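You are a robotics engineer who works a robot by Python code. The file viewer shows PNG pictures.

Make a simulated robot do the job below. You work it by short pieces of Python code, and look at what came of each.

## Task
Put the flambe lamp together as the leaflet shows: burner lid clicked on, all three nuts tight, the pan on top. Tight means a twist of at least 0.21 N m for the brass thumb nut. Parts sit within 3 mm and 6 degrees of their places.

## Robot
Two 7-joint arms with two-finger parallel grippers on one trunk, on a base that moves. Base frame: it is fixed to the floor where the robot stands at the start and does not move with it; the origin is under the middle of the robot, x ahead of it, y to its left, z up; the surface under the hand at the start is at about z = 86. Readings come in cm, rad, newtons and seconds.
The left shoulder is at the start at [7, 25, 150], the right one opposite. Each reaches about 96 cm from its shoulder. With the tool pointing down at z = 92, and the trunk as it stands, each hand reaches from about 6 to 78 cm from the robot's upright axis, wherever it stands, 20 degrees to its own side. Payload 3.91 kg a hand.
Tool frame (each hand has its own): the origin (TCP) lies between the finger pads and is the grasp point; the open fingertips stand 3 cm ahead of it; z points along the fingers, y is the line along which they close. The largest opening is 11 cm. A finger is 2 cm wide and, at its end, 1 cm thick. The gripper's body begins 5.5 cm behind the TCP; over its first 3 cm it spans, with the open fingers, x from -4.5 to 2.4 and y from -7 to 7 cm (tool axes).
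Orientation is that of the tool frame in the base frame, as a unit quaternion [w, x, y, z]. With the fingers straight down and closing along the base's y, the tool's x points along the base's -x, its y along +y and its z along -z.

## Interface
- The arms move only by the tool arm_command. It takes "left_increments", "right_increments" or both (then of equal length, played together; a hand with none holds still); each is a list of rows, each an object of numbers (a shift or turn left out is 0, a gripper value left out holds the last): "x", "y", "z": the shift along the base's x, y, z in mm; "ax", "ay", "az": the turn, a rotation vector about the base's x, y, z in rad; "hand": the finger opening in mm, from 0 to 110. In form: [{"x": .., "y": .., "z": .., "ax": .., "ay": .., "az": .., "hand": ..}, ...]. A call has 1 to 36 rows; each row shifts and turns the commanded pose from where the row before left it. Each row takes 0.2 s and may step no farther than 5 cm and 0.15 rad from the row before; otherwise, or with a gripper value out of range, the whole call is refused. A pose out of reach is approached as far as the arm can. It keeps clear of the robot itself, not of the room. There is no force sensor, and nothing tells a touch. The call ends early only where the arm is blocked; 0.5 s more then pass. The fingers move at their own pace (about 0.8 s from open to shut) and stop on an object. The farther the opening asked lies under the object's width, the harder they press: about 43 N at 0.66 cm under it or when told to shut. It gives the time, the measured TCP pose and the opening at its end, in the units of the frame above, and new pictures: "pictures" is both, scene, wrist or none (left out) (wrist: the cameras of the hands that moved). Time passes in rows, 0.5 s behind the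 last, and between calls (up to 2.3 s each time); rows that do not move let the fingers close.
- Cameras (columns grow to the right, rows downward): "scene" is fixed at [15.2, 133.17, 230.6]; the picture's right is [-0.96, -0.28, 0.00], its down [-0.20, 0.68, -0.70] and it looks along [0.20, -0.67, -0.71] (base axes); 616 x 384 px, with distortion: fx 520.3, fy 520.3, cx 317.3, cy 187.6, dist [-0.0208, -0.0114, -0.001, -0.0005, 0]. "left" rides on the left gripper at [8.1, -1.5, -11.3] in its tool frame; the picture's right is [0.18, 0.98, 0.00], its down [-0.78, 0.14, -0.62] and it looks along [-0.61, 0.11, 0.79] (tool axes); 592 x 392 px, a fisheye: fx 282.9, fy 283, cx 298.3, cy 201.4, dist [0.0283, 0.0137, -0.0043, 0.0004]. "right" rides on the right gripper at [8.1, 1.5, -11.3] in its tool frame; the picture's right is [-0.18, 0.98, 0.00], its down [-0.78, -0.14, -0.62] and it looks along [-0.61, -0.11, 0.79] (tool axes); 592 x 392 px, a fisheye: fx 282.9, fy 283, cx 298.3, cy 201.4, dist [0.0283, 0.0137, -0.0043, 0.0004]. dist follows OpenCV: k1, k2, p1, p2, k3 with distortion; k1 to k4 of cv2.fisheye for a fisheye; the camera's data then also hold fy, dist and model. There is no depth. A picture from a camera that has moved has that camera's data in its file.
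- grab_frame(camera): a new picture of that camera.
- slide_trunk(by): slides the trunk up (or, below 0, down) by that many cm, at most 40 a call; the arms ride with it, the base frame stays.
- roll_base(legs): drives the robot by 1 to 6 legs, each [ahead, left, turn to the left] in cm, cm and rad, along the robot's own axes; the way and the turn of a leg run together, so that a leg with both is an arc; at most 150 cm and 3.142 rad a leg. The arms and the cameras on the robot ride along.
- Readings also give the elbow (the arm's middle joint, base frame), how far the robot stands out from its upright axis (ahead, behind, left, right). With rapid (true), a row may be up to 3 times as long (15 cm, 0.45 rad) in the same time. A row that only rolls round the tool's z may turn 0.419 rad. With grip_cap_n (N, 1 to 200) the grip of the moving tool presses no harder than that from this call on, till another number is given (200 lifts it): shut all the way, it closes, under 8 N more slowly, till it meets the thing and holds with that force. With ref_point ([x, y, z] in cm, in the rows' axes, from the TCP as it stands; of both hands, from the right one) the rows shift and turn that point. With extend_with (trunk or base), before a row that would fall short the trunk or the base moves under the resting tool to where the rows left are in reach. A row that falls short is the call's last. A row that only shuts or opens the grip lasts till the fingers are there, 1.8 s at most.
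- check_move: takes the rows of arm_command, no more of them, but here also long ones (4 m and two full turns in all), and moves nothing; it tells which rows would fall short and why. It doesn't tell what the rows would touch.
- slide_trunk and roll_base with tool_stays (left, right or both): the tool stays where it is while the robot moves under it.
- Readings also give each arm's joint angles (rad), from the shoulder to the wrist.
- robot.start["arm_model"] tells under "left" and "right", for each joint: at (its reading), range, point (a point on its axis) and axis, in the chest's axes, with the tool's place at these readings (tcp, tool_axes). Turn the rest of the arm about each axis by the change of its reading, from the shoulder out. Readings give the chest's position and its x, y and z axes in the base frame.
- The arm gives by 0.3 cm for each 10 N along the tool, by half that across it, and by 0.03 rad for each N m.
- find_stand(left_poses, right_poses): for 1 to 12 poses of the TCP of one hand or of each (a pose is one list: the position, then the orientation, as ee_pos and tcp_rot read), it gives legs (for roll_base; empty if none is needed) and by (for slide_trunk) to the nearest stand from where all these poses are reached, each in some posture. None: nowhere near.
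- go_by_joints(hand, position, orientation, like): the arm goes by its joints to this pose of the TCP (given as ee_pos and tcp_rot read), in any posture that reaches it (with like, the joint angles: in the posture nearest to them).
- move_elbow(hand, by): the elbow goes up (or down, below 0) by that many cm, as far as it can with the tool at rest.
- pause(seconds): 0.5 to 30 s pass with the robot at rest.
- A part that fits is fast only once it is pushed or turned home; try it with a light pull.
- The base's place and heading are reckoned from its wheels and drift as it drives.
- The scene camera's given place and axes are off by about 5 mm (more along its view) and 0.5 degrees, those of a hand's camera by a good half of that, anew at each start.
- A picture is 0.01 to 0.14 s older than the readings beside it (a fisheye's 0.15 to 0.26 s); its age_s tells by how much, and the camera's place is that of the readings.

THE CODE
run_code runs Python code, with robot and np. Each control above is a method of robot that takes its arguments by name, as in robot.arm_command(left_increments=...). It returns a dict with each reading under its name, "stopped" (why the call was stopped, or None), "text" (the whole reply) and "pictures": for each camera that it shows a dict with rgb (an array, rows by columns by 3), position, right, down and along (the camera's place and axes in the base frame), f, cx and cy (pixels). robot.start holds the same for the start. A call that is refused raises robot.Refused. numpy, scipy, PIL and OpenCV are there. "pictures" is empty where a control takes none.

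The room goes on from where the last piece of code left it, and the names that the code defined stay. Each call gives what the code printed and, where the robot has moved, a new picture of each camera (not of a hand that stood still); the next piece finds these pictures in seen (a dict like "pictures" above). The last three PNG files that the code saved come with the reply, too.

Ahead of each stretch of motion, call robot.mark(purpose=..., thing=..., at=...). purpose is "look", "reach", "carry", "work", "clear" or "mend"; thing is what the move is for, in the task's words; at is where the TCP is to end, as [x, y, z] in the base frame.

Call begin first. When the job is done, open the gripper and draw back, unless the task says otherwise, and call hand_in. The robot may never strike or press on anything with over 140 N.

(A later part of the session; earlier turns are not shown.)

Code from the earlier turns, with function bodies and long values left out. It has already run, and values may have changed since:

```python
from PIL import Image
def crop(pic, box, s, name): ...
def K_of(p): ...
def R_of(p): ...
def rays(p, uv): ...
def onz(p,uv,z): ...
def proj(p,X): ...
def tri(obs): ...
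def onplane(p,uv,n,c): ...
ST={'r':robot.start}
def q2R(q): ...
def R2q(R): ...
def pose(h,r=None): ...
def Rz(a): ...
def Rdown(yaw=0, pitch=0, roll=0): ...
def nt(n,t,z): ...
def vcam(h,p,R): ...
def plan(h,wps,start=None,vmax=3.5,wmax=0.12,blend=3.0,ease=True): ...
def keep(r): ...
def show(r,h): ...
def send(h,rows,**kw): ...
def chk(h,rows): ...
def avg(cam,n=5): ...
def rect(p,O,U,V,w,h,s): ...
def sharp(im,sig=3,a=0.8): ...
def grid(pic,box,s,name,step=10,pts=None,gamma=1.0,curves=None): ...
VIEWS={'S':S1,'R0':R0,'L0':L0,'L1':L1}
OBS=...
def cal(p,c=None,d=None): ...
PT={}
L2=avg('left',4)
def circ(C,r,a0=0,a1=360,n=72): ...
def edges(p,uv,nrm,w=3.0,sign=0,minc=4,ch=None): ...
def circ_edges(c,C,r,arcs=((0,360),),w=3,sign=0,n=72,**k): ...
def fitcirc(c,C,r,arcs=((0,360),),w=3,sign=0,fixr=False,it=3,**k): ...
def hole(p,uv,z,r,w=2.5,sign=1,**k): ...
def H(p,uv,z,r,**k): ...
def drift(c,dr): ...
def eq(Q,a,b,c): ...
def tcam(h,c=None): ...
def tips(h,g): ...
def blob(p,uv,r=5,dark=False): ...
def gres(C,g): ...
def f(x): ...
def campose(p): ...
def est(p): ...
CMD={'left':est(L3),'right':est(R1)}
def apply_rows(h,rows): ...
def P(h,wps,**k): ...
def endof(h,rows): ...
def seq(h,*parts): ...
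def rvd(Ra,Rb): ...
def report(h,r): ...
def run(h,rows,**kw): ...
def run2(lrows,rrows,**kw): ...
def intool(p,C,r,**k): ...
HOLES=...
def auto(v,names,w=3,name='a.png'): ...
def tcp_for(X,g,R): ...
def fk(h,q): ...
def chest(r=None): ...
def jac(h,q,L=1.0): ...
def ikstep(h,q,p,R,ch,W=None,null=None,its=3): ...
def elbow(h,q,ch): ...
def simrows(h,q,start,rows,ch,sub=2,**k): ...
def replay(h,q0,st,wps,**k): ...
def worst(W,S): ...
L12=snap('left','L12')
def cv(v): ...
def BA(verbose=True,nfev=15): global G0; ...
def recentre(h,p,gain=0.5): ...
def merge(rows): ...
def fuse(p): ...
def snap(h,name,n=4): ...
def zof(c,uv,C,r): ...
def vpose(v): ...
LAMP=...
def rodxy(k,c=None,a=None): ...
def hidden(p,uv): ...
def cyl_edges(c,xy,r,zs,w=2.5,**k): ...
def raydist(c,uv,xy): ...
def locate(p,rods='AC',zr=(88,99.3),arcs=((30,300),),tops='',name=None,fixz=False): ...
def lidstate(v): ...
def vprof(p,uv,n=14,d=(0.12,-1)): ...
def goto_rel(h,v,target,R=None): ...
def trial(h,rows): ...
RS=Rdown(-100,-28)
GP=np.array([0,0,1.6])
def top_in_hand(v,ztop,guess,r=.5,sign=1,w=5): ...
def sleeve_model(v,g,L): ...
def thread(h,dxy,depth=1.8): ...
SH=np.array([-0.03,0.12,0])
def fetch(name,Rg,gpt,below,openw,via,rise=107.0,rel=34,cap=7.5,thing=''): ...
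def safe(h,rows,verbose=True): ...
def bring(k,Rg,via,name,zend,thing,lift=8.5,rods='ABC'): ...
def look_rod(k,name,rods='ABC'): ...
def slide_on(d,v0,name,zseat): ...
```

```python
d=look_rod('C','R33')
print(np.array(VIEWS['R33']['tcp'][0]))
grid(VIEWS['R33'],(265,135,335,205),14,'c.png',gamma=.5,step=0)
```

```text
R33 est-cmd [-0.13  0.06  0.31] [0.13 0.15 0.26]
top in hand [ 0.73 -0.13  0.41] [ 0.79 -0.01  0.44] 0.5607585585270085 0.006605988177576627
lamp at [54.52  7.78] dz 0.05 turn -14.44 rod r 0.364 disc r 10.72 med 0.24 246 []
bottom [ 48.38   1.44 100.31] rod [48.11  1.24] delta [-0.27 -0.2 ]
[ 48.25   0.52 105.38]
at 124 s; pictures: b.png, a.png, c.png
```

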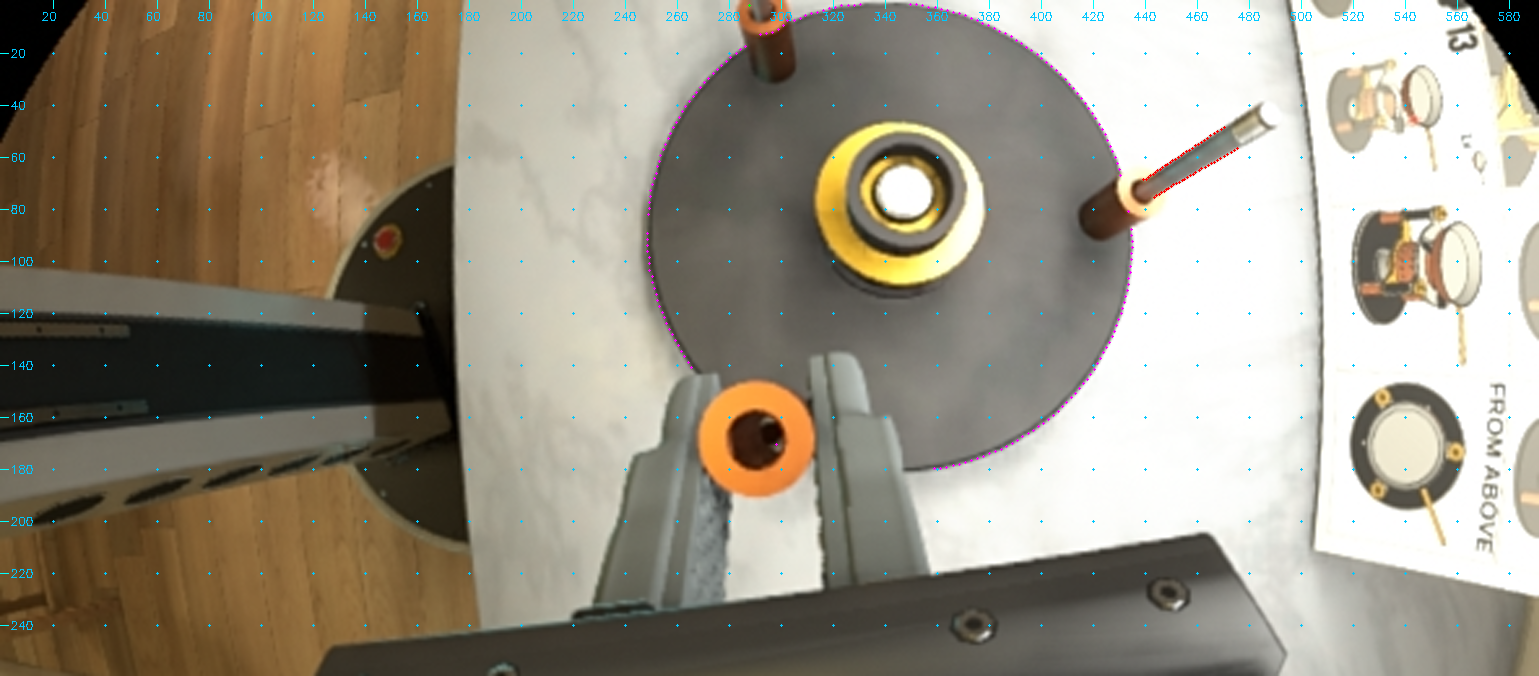

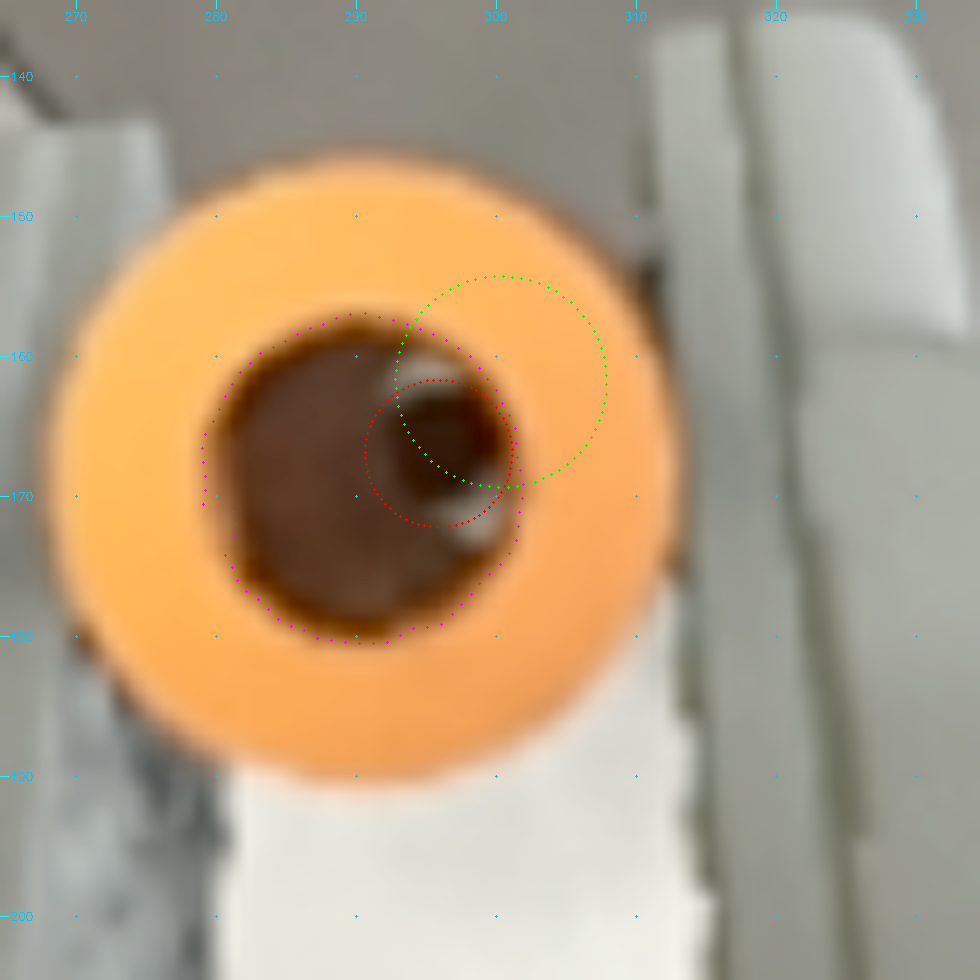

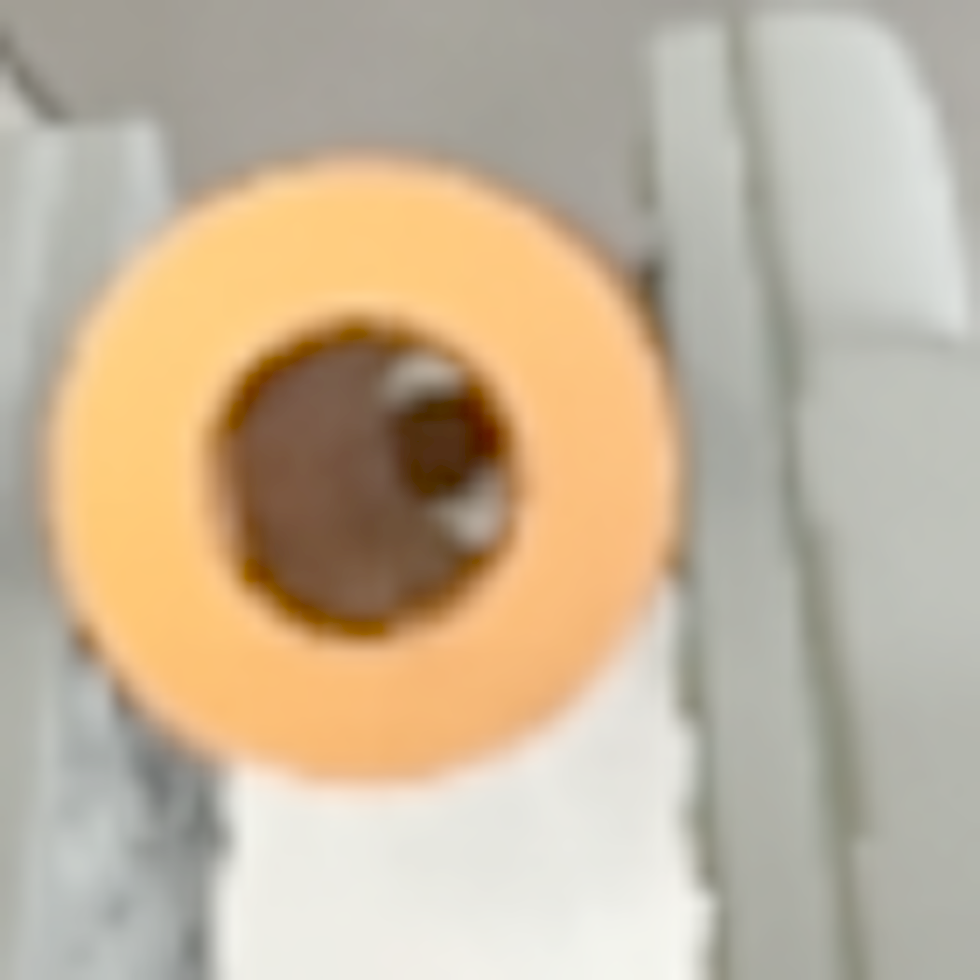

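```python
v=VIEWS['R33']; c=cal(v); p,R=v['tcp']
zb_=101.40; bot=onz(c,(299.7,166.3),zb_); rod=onz(c,(296.1,166.7),zb_); top=onz(c,(290.3,168.6),zb_+5.05)
print('bottom',bot,'rod',rod,'top',top,'lean deg',np.degrees((top-bot)[:2]/5.05))
GT=R.T@(top-p); GB=R.T@(bot-p); print(GT,GB)
dd=(rod-bot)*10
robot.mark(purpose='mend',thing='copper sleeve',at=[48.0,0.4,105.7])
r=run('right',[{'z':4.0},{'x':dd[0],'y':dd[1],'z':1.0}])
d=look_rod('C','R34')
```

```text
bottom [ 48.35   1.2  101.4 ] rod [ 48.13   1.25 101.4 ] top [ 48.41   1.4  106.45] lean deg [0.64 2.28]
[ 1.3   0.   -0.52] [-1.26 -0.01  3.84]
right t 125.5 cmd [ 48.17   0.51 105.57] meas-cmd [-0.13 -0.05  0.17] [-0.11  0.34  0.29] grip 1.82 stopped None
   j [0.098, 0.852, -0.55, 2.042, 1.086, -1.227, 2.395] elbow [16.99, -31.39, 123.12] chest z 150.01
R34 est-cmd [-0.09  0.04  0.03] [-0.1   0.33  0.24]
top in hand [ 1.29 -0.   -0.52] [ 1.3   0.   -0.52] 0.5163917348747004 0.006574000359901189
lamp at [54.55  7.81] dz 0.07 turn -14.40 rod r 0.361 disc r 10.72 med 0.25 244 []
bottom [ 48.16   1.22 101.62] rod [48.14  1.26] delta [-0.03  0.04]
at 126 s; pictures: scene, b.png, a.png
```

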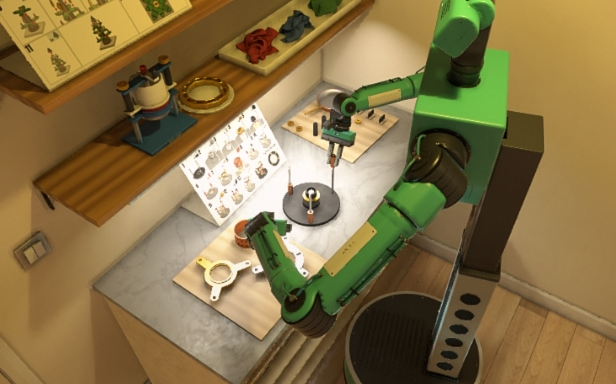

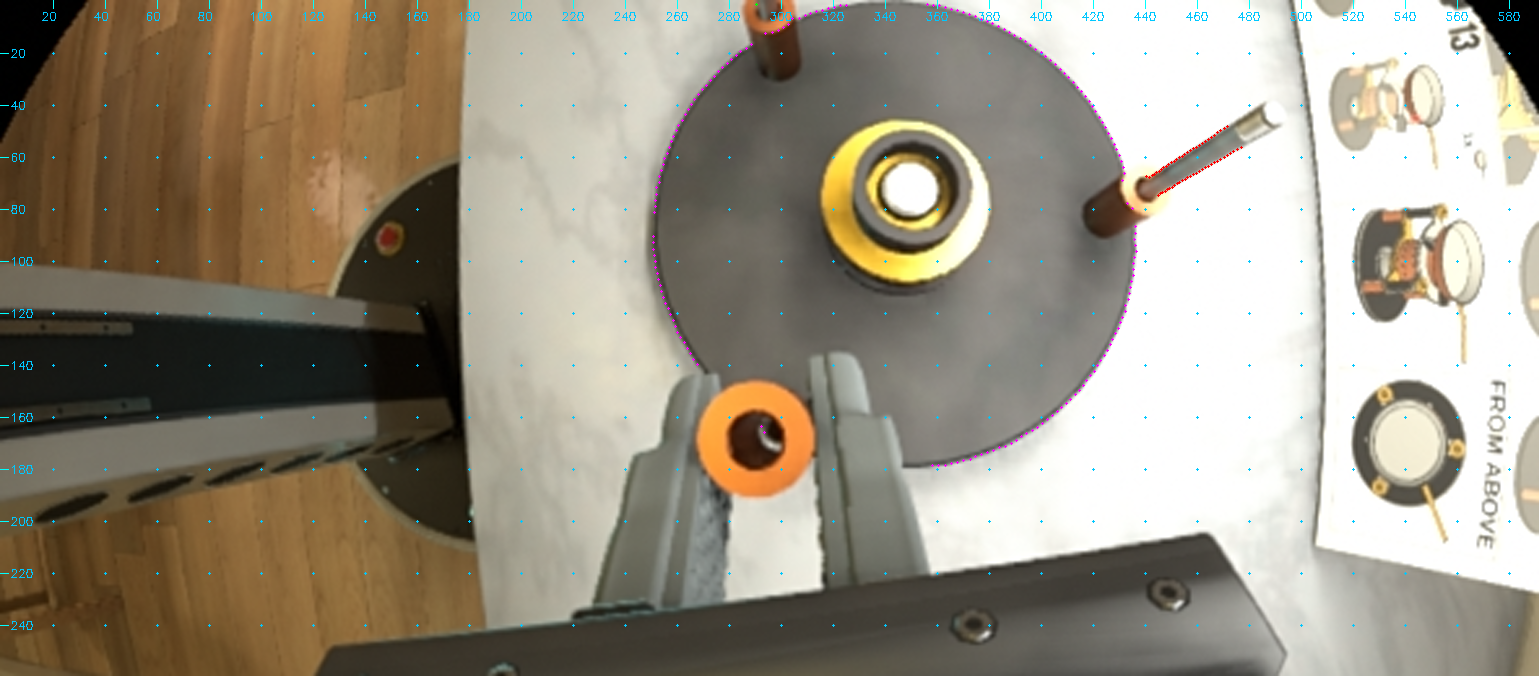

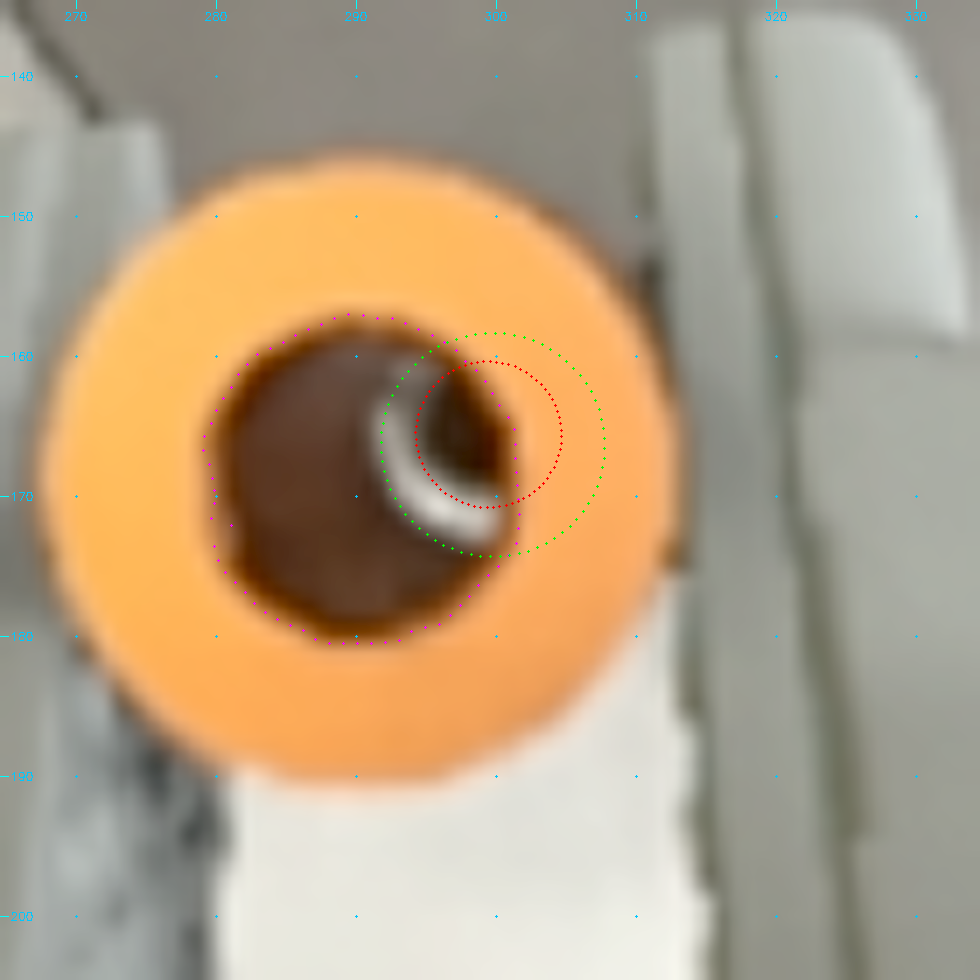

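```python
robot.mark(purpose='carry',thing='copper sleeve',at=[48.1,0.5,91.1])
r=run('right',[{'z':-2.5,'y':0.3},{'z':-3},{'z':-3}])
v=snap('right','R35',2); p,R=v['tcp']; C2,g,rr,e,E=top_in_hand(v,(p+R@GT)[2],p+R@GT); dz=p[2]-CMD['right'][0][2]; print(g,GT,rr,dz)
grid(v,(265,135,335,205),10,'a.png',gamma=.6,step=0)
if dz<0.25 and abs(rr-.516)<.012:
    p0=CMD['right'][0]; zt=87.1-(R@GB)[2]-0.08
    r=run('right',P('right',[(np.r_[p0[:2],zt],RS)],vmax=1.6))
    v=snap('right','R36',2); p,R=v['tcp']; print('bottom',p+R@GB)
    grid(avg('left'),(160,80,260,180),7,'b.png',gamma=.8)
```

```text
right t 126.4 cmd [ 48.17   0.54 104.72] meas-cmd [-0.21  0.03  0.12] [-0.11  0.34  0.29] grip 1.82 stopped None
   j [0.093, 0.841, -0.557, 2.025, 1.075, -1.215, 2.382] elbow [16.72, -31.11, 122.94] chest z 150.01
R35 est-cmd [-0.15 -0.01  0.04] [-0.13  0.29  0.28]
[ 1.29 -0.01 -0.53] [ 1.3   0.   -0.52] 0.513914066466126 0.03733011540785469
right t 128.9 cmd [48.17  0.54 91.  ] meas-cmd [-0.02 -0.08  0.21] [-0.04  0.25  0.28] grip 1.83 stopped None
   j [0.049, 0.698, -0.632, 1.695, 1.018, -1.021, 2.15] elbow [16.03, -26.8, 118.83] chest z 150.04
R36 est-cmd [-0.03 -0.03  0.14] [0.05 0.22 0.23]
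bottom [48.23  1.19 87.16]
at 129 s; pictures: scene, right, a.png, b.png
```

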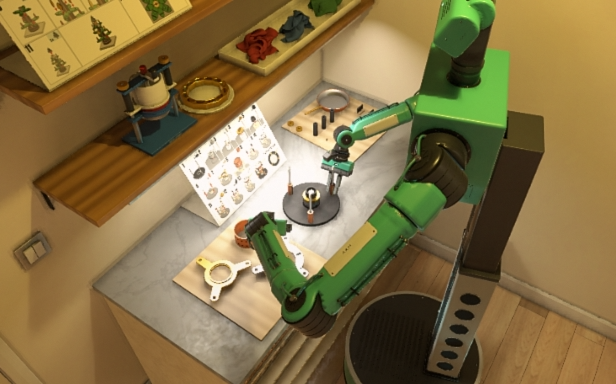

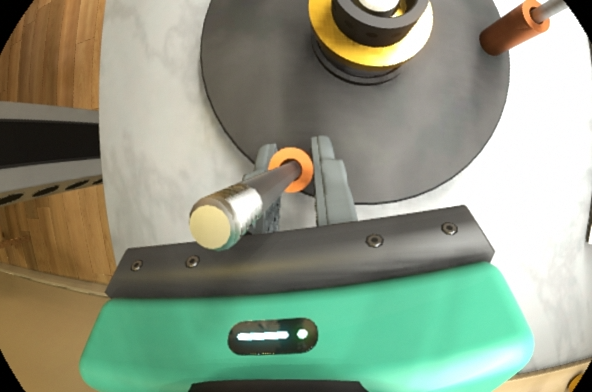

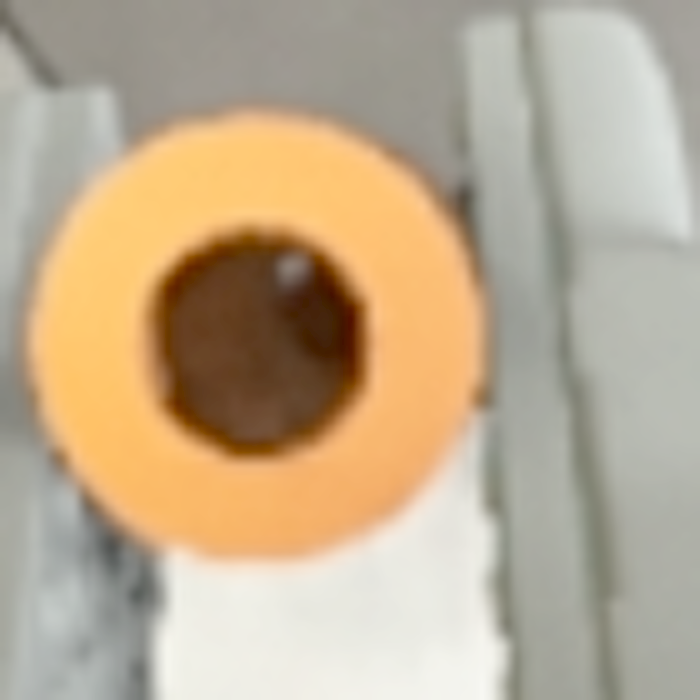

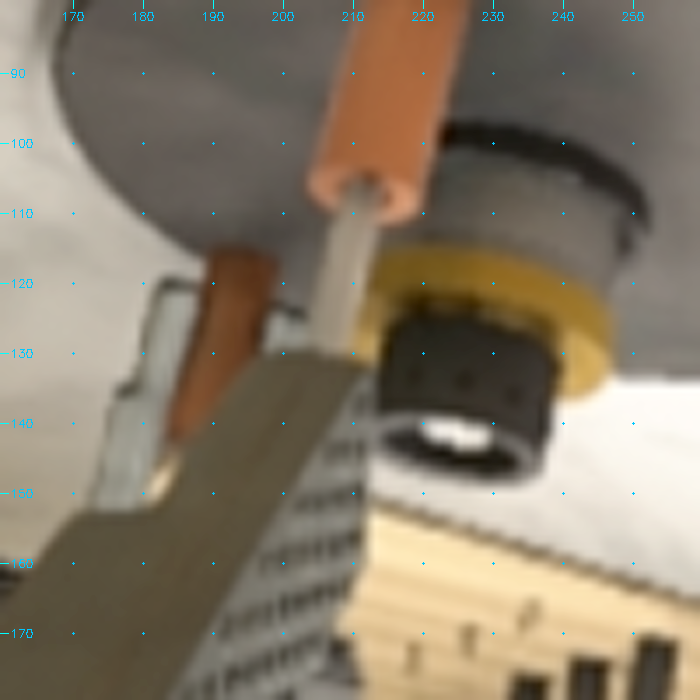

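```python
p0=CMD['right'][0]; RPR=Rdown(-100,-74); PPR=np.array([54,-17,103.])
rows=seq('right',[{'hand':34}],([(np.r_[p0[:2],106.5],RS),((50,-8,107),Rdown(-100,-42)),(PPR,RPR)],dict(blend=2.5)))
print(proj(cal(dict(vcam('right',PPR,RPR),hand='right')),[PT['At'],PT['Bt'],PT['Ct'],PT['Cb'],np.r_[LAMP['c'],106]]))
if safe('right',rows):
    robot.mark(purpose='clear',thing='copper sleeve',at=list(PPR))
    r=run('right',rows)
    R37=snap('right','R37')
    grid(R37,(180,0,420,190),6,'a.png',pts=proj(cal(R37),[np.r_[rodxy(k),z] for k in 'ABC' for z in(101.38,92.25)]))
```

```text
[[234.74  23.95]
 [335.29  26.9 ]
 [203.55  78.6 ]
 [244.74 168.78]
 [246.9    2.27]]
rows 15 elbow t min -29.2 z 119..127 shelf 15.1 margin [1.08 1.1  1.93 0.48 0.74 0.57 0.62] every row is in reach
right t 132.6 cmd [ 54. -17. 103.] meas-cmd [-0.15 -0.16 -0.13] [ 0.13 -0.05  0.21] grip 3.45 stopped None
   j [0.045, 0.761, -0.161, 1.232, 2.124, -1.449, 1.283] elbow [16.37, -28.93, 120.96] chest z 149.89
R37 est-cmd [-0.06 -0.08 -0.1 ] [ 0.19 -0.06  0.27]
at 133 s; pictures: scene, right, a.png
```

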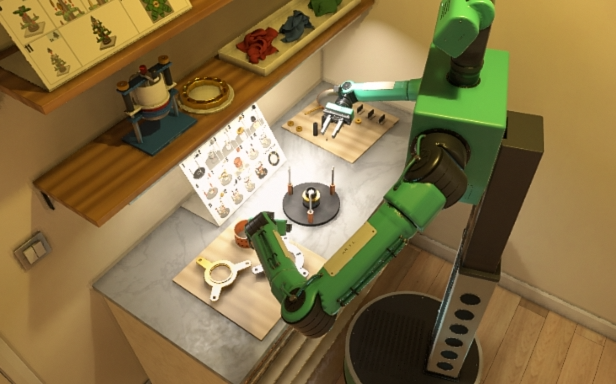

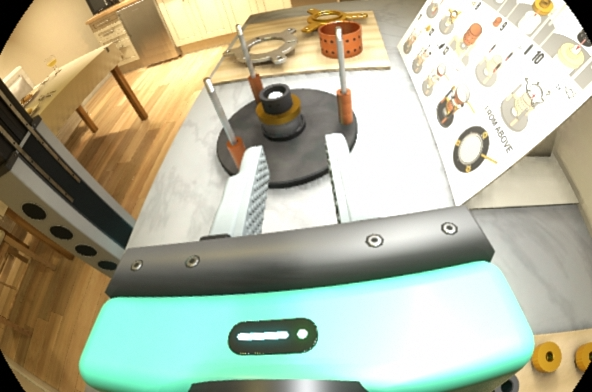

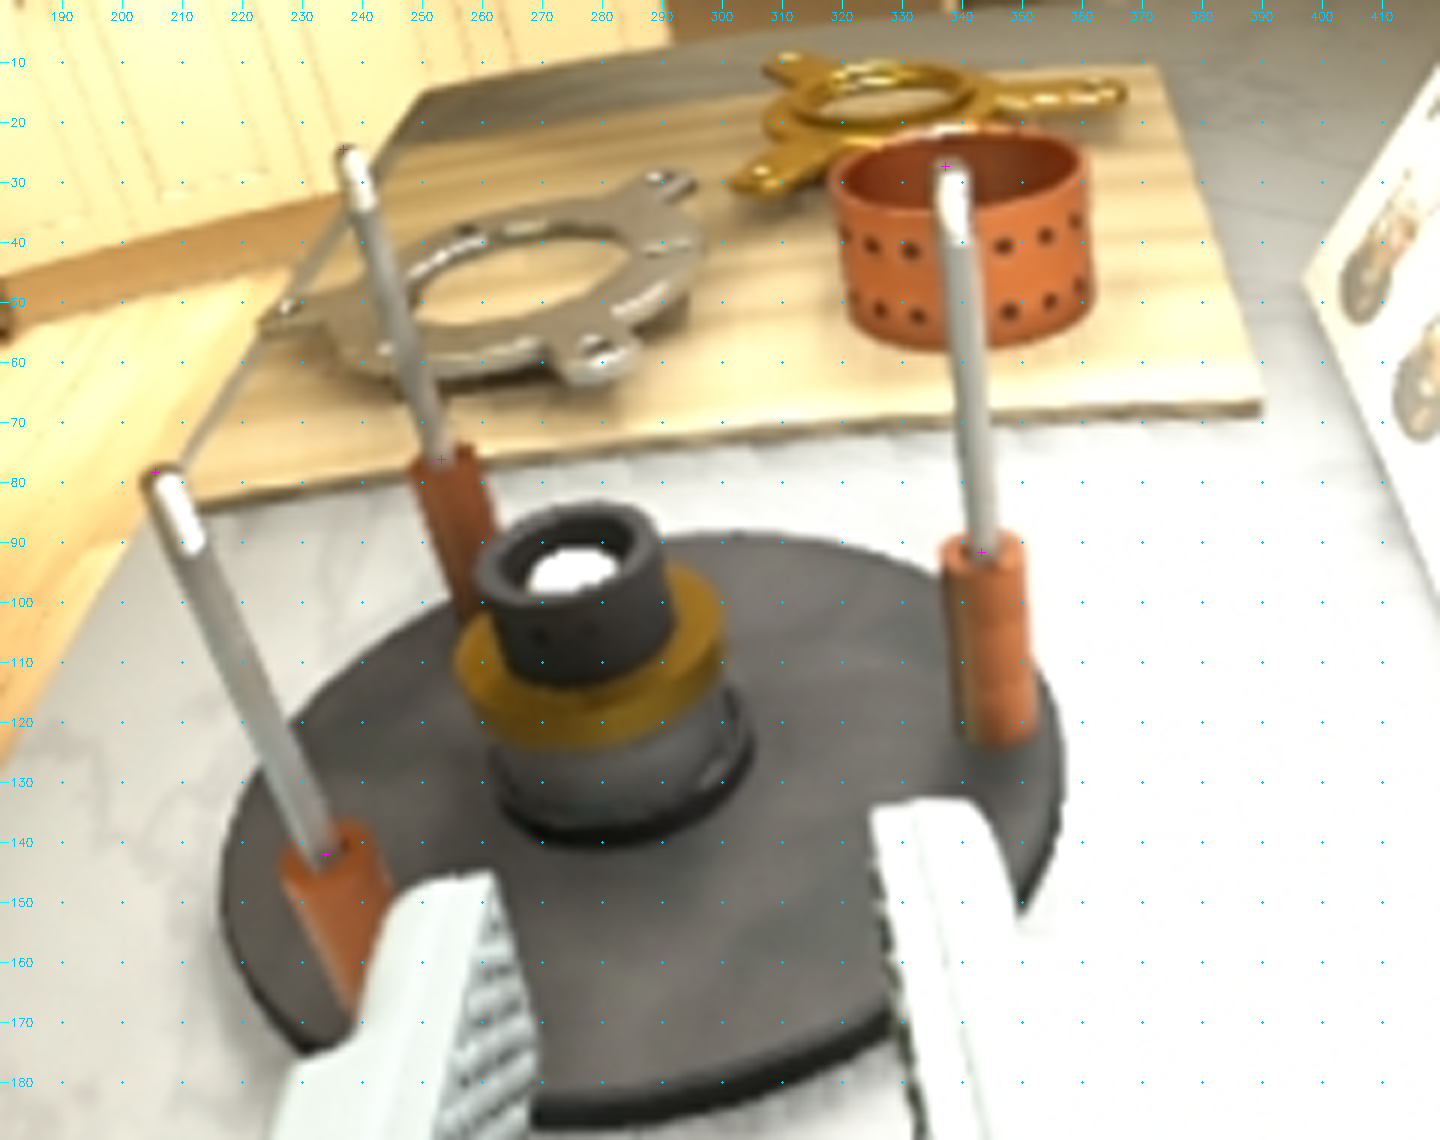

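```python
spc=(PT['sp1']+PT['sp2']+PT['sp3'])/3; spa=np.degrees(np.arctan2(*(PT['sp1']-spc)[1::-1])); print(spc,spa)
recentre('left',L12,0.7)
RSP=Rdown(spa)
rows=P('left',[((spc[0],spc[1],98),RSP,100)])
if safe('left',rows):
    robot.mark(purpose='reach',thing='brass spider',at=[spc[0],spc[1],91.9])
    r=run('left',rows)
    L13=snap('left','L13')
    o=auto('L13',['sp1','sp2','sp3'],w=4,name='b.png')
    grid(L13,(150,0,450,240),5,'a.png')
```

```text
[73.83 47.49 88.95] -19.139838830717625
rows 13 elbow t min 74.6 z 130..131 shelf 14.5 margin [1.96 0.89 1.13 0.8  1.4  0.79 2.32] every row is in reach
left t 136.4 cmd [73.83 47.49 98.  ] meas-cmd [-0.06 -0.08 -0.04] [-0.13 -0.09 -0.09] grip 9.98 stopped None
   j [1.002, 0.487, -1.421, 1.047, 1.189, -1.215, 0.255] elbow [43.48, 65.4, 130.61] chest z 149.74
L13 est-cmd [-0.13 -0.08 -0.07] [-0.08 -0.05 -0.03]
sp1 ok [281.86 210.48] shift [-0.24 -0.01] r 0.540 e 0.023 64
sp2 ok [199.16  46.49] shift [-0.18 -0.05] r 0.550 e 0.011 72
sp3 ok [414.92  85.7 ] shift [-0.22 -0.06] r 0.542 e 0.011 72
at 136 s; pictures: scene, left, b.png, a.png
```

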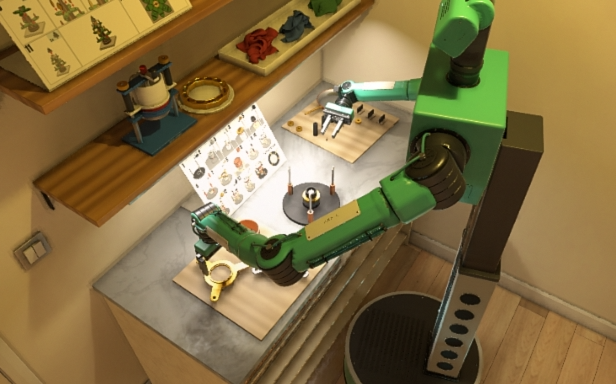

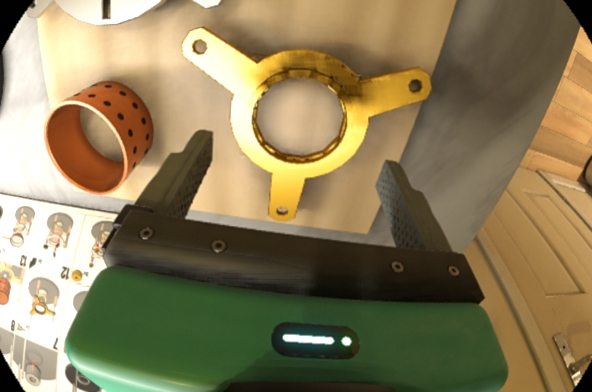

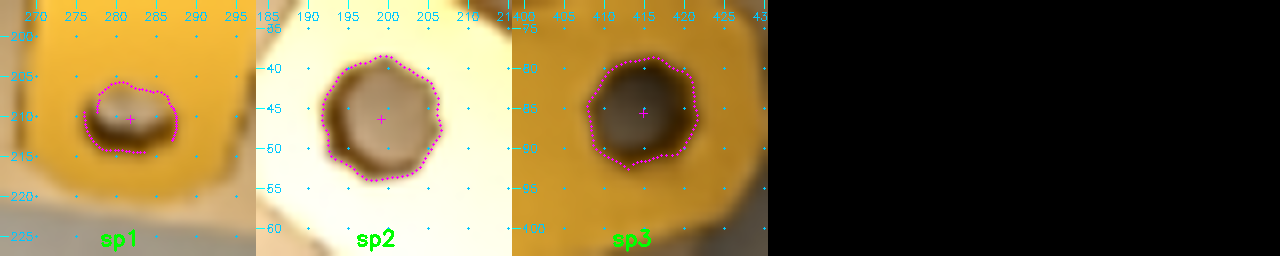

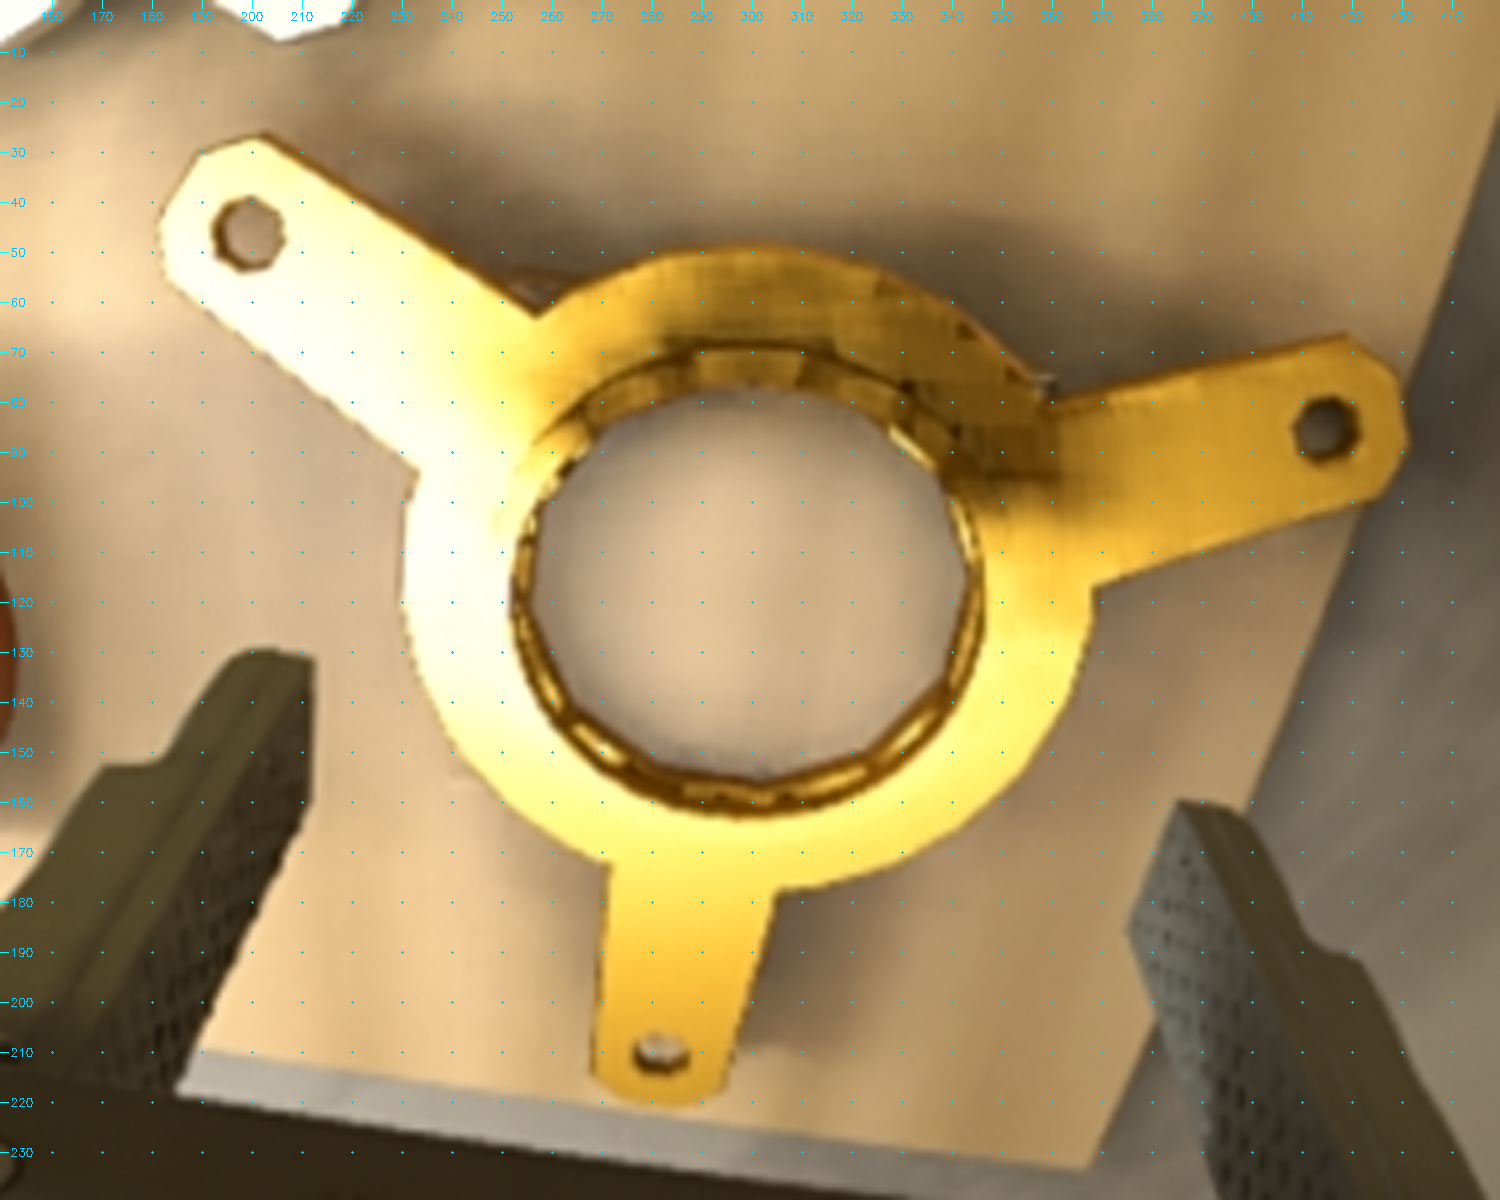

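```python
for k in('sp1','sp2','sp3'): HOLES[k]=(.54,0)
OBS['L13']=dict(o); OBS['L13']['sp1']=(281.8,210.2)
OBS['L13'].update(auto('L13',['th2'],w=4,name=None))
OBS['R37']=dict(At=(237.7,25.0),Bt=(338.2,28.0),Ct=(205.6,79.2))
Q=BA(); ctr=(PT['Ab']+PT['Bb']+PT['Cb'])/3; print(ctr,[PT[k] for k in('sp1','sp2','sp3')])
c=cal(L13); zs=PT['sp1'][2]
Hs=onz(c,[OBS['L13'][k] for k in('sp1','sp2','sp3')],zs); sc=Hs.mean(0); print('centre',sc,'hole radii',np.linalg.norm(Hs-sc,axis=1))
print('outer',fitcirc(c,sc,5.4,arcs=((0,80),(125,200),(245,320)),w=6,sign=0)[:2])
for uv in[(230,118),(368,117),(300,48.6),(330,172.5)]: print(uv,np.linalg.norm(onz(c,uv,zs)-sc))
print('lip foot',np.linalg.norm(onz(c,(300,67.2),zs)-sc),'lip top near',zof(c,(300,69.4),sc,3.85),'inner far top',[np.linalg.norm(onz(c,(299,163),z)-np.r_[sc[:2],z]) for z in(zs+.3,zs+.5,zs+.7)],'inner near',[np.linalg.norm(onz(c,(300,77),z)-np.r_[sc[:2],z]) for z in(zs,zs+.5)])
im=rect(c,sc+np.array([11,11,0]),np.array([0,-1,0]),np.array([-1,0,0]),22,22,50); Image.fromarray(im).save('a.png')
a=grid(L2,(480,0,592,70),10,None); grid(R37,(295,0,375,40),16,'c.png'); Image.fromarray(a).save('b.png')
```

```text
scene [ 0.22 -0.54 -0.28] [-0.72 -0.12  0.35]
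left [0.11 0.07 0.05] [-0.23 -0.19 -0.18]
right [0.08 0.24 0.22] [-0.3   0.05  0.02]
drift {0: ([-0.19, -0.21], -0.12), 1: ([-0.18, -0.11], -0.02)}
S {'lFR': [0.1, -1.2]}
L8 {'Ab': [0.5, 1.0]} [ 0.01 -0.05 -0.07] [-0.03 -0.01  0.02]
L11 {'cu1': [0.1, -1.4], 'bk1': [-0.9, 1.1]} [-0.02 -0.01 -0.03] [-0.01 -0.06 -0.02]
R21 {} [ 0.   -0.1  -0.01] [-0.06  0.01 -0.03]
L13 {} [0.05 0.03 0.03] [ 0.02 -0.07  0.  ]
R37 {} [-0.01  0.05  0.02] [0.06 0.01 0.05]
[54.57  7.72 87.25] [array([82.42, 44.49, 88.93]), array([66.78, 41.46, 88.94]), array([71.97, 56.52, 88.94])]
centre [73.62 47.45 88.93] hole radii [9.15 9.18 9.19]
outer (array([73.65, 47.44, 88.93]), np.float64(5.315275794925551))
(230, 118) 5.331733933563464
(368, 117) 5.29037257220595
(300, 48.6) 5.35933302945049
(330, 172.5) 5.47373901765664
lip foot 4.022028530576663 lip top near [np.float64(88.8737448274277), np.float64(51.87387565826319)] inner far top [np.float64(3.708594015589448), np.float64(3.5906296263866984), np.float64(3.4726653016261495)] inner near [np.float64(3.300524777526902), np.float64(3.418373695648345)]
at 136 s; pictures: a.png, c.png, b.png
```

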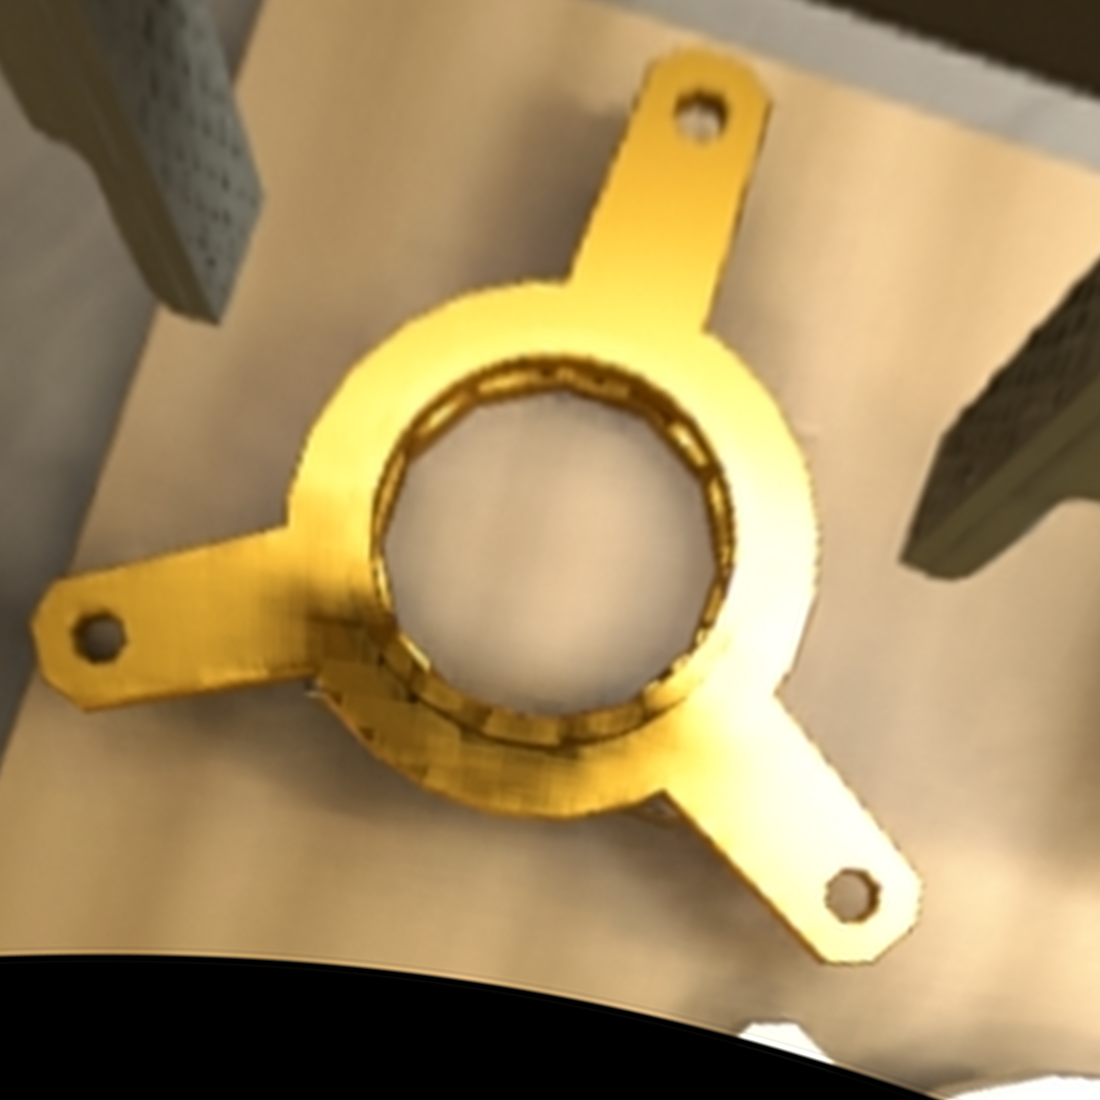

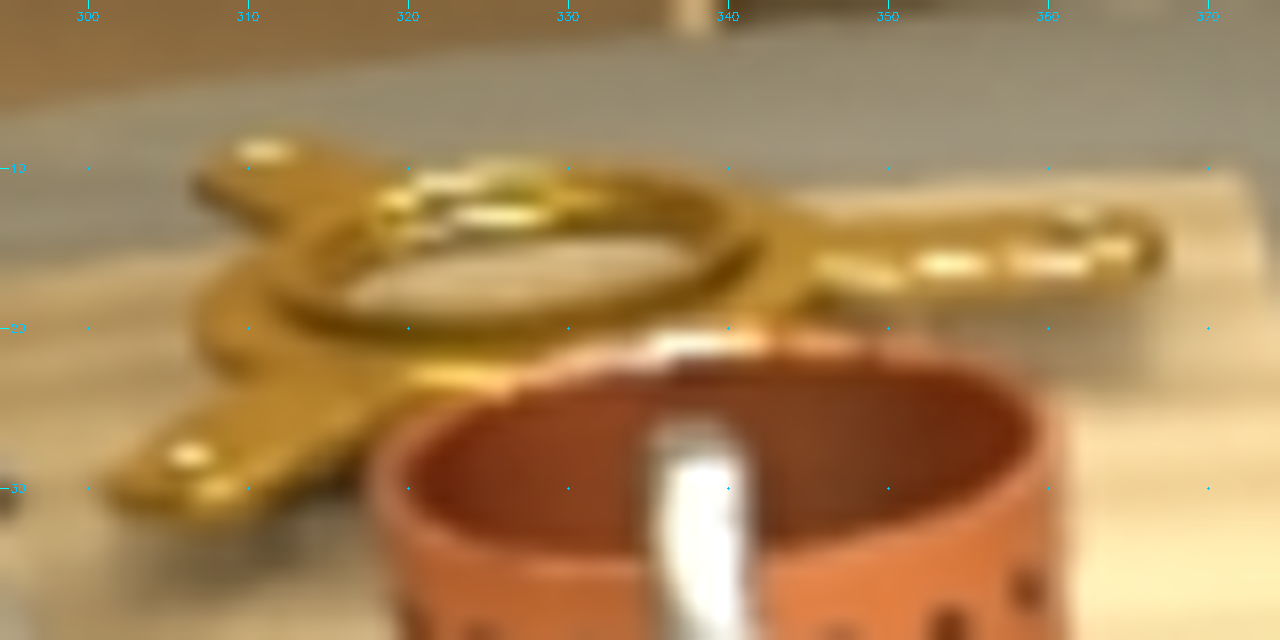

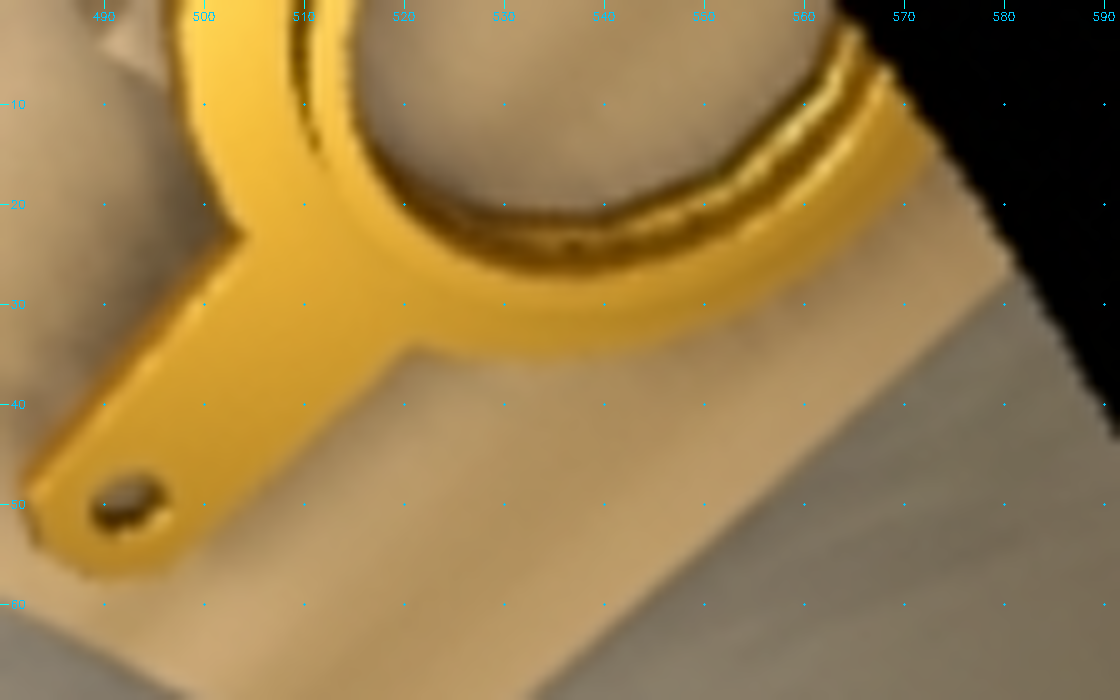

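```python
CMD['left']=(L13['tcp'][0].copy(),CMD['left'][1])
a0=np.degrees(np.arctan2(*(Hs[0]-sc)[1::-1])); a1=np.degrees(np.arctan2(*(Hs[2]-Hs[1])[1::-1]))-90; print(a0,a1)
r=run('left',seq('left',([((sc[0],sc[1],93.2),RSP,92),((sc[0],sc[1],91.9),RSP)],dict(vmax=1.6,blend=0)),[{'x':0},{'hand':0},{'x':0}]),grip_cap_n=7.5)
L14=snap('left','L14')
def holes_in_hand(v,guess,r=.54,w=4,sign=0):
    out=[]; cs=[]
    for g in guess:
        try: C,rr,E,e=intool(v,g,r,w=w,sign=sign)
        except Exception: C,rr,E,e=np.array(g,float),0,np.zeros((0,2)),9
        print('  hole',C,'r %.3f e %.3f'%(rr,e),len(E)); out.append(C); cs.append(E)
    return np.array(out),cs
p,R=L14['tcp']; G=(Hs-p)@R; print(G)
G2,cs=holes_in_hand(L14,G[1:])
grid(L14,(100,0,500,260),3.8,'a.png',step=20,curves=cs)
```

```text
-19.09001037539873 -18.974770760677174
left t 139.7 cmd [73.62 47.45 91.9 ] meas-cmd [0.03 0.05 0.14] [ 0.   -0.   -0.09] grip 8.05 stopped None
   j [0.951, 0.398, -1.442, 0.855, 1.197, -1.114, 0.171] elbow [43.69, 61.92, 128.15] chest z 149.76
L14 est-cmd [0.01 0.02 0.1 ] [-0.01  0.02 -0.07]
[[-9.15 -0.    3.07]
 [ 4.54 -7.99  3.07]
 [ 4.61  7.93  3.07]]
  hole [ 4.57 -7.97  3.07] r 0.556 e 0.009 72
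  hole [4.63 7.91 3.07] r 0.542 e 0.019 72
at 140 s; pictures: scene, left, a.png
```

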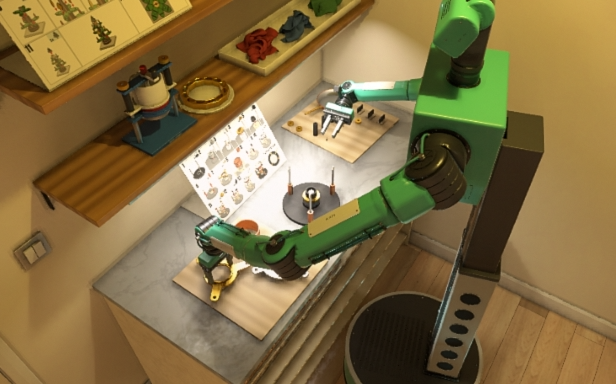

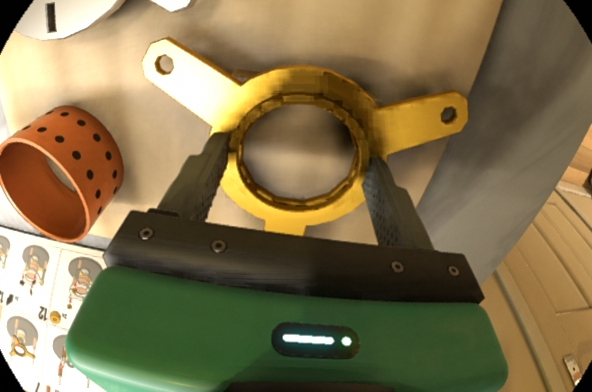

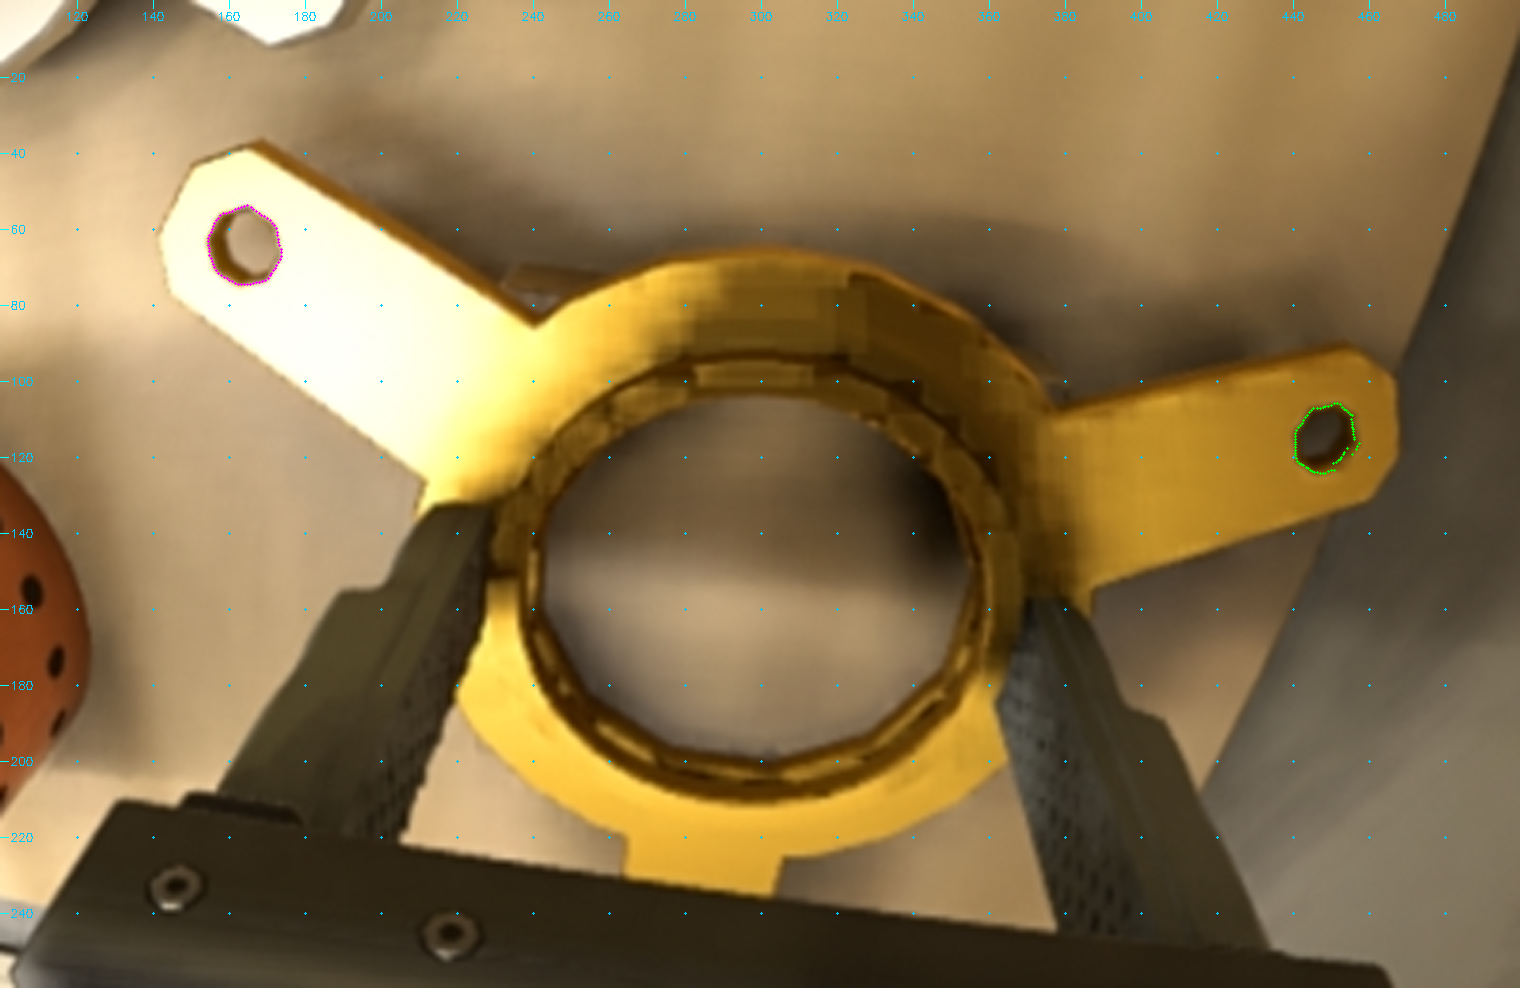

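```python
robot.mark(purpose='carry',thing='brass spider',at=[54.57,7.72,95.9])
p0=CMD['left'][0]
r=run('left',[{'x':0}]+P('left',[(p0+[0,0,1.6],RSP)],vmax=.7),grip_cap_n=16)
L15=snap('left','L15')
G3,cs=holes_in_hand(L15,G2)
grid(L15,(100,0,500,260),3.8,'a.png',step=20,curves=cs)
```

```text
left t 141.0 cmd [73.62 47.45 93.5 ] meas-cmd [0.1  0.05 0.15] [ 0.02  0.11 -0.09] grip 8.04 stopped None
   j [0.963, 0.428, -1.436, 0.915, 1.192, -1.141, 0.197] elbow [43.66, 63.02, 128.7] chest z 149.79
L15 est-cmd [0.09 0.08 0.05] [ 0.05  0.12 -0.08]
  hole [ 4.57 -7.97  3.07] r 0.559 e 0.009 72
  hole [4.64 7.9  3.07] r 0.540 e 0.023 72
at 141 s; pictures: scene, left, a.png
```

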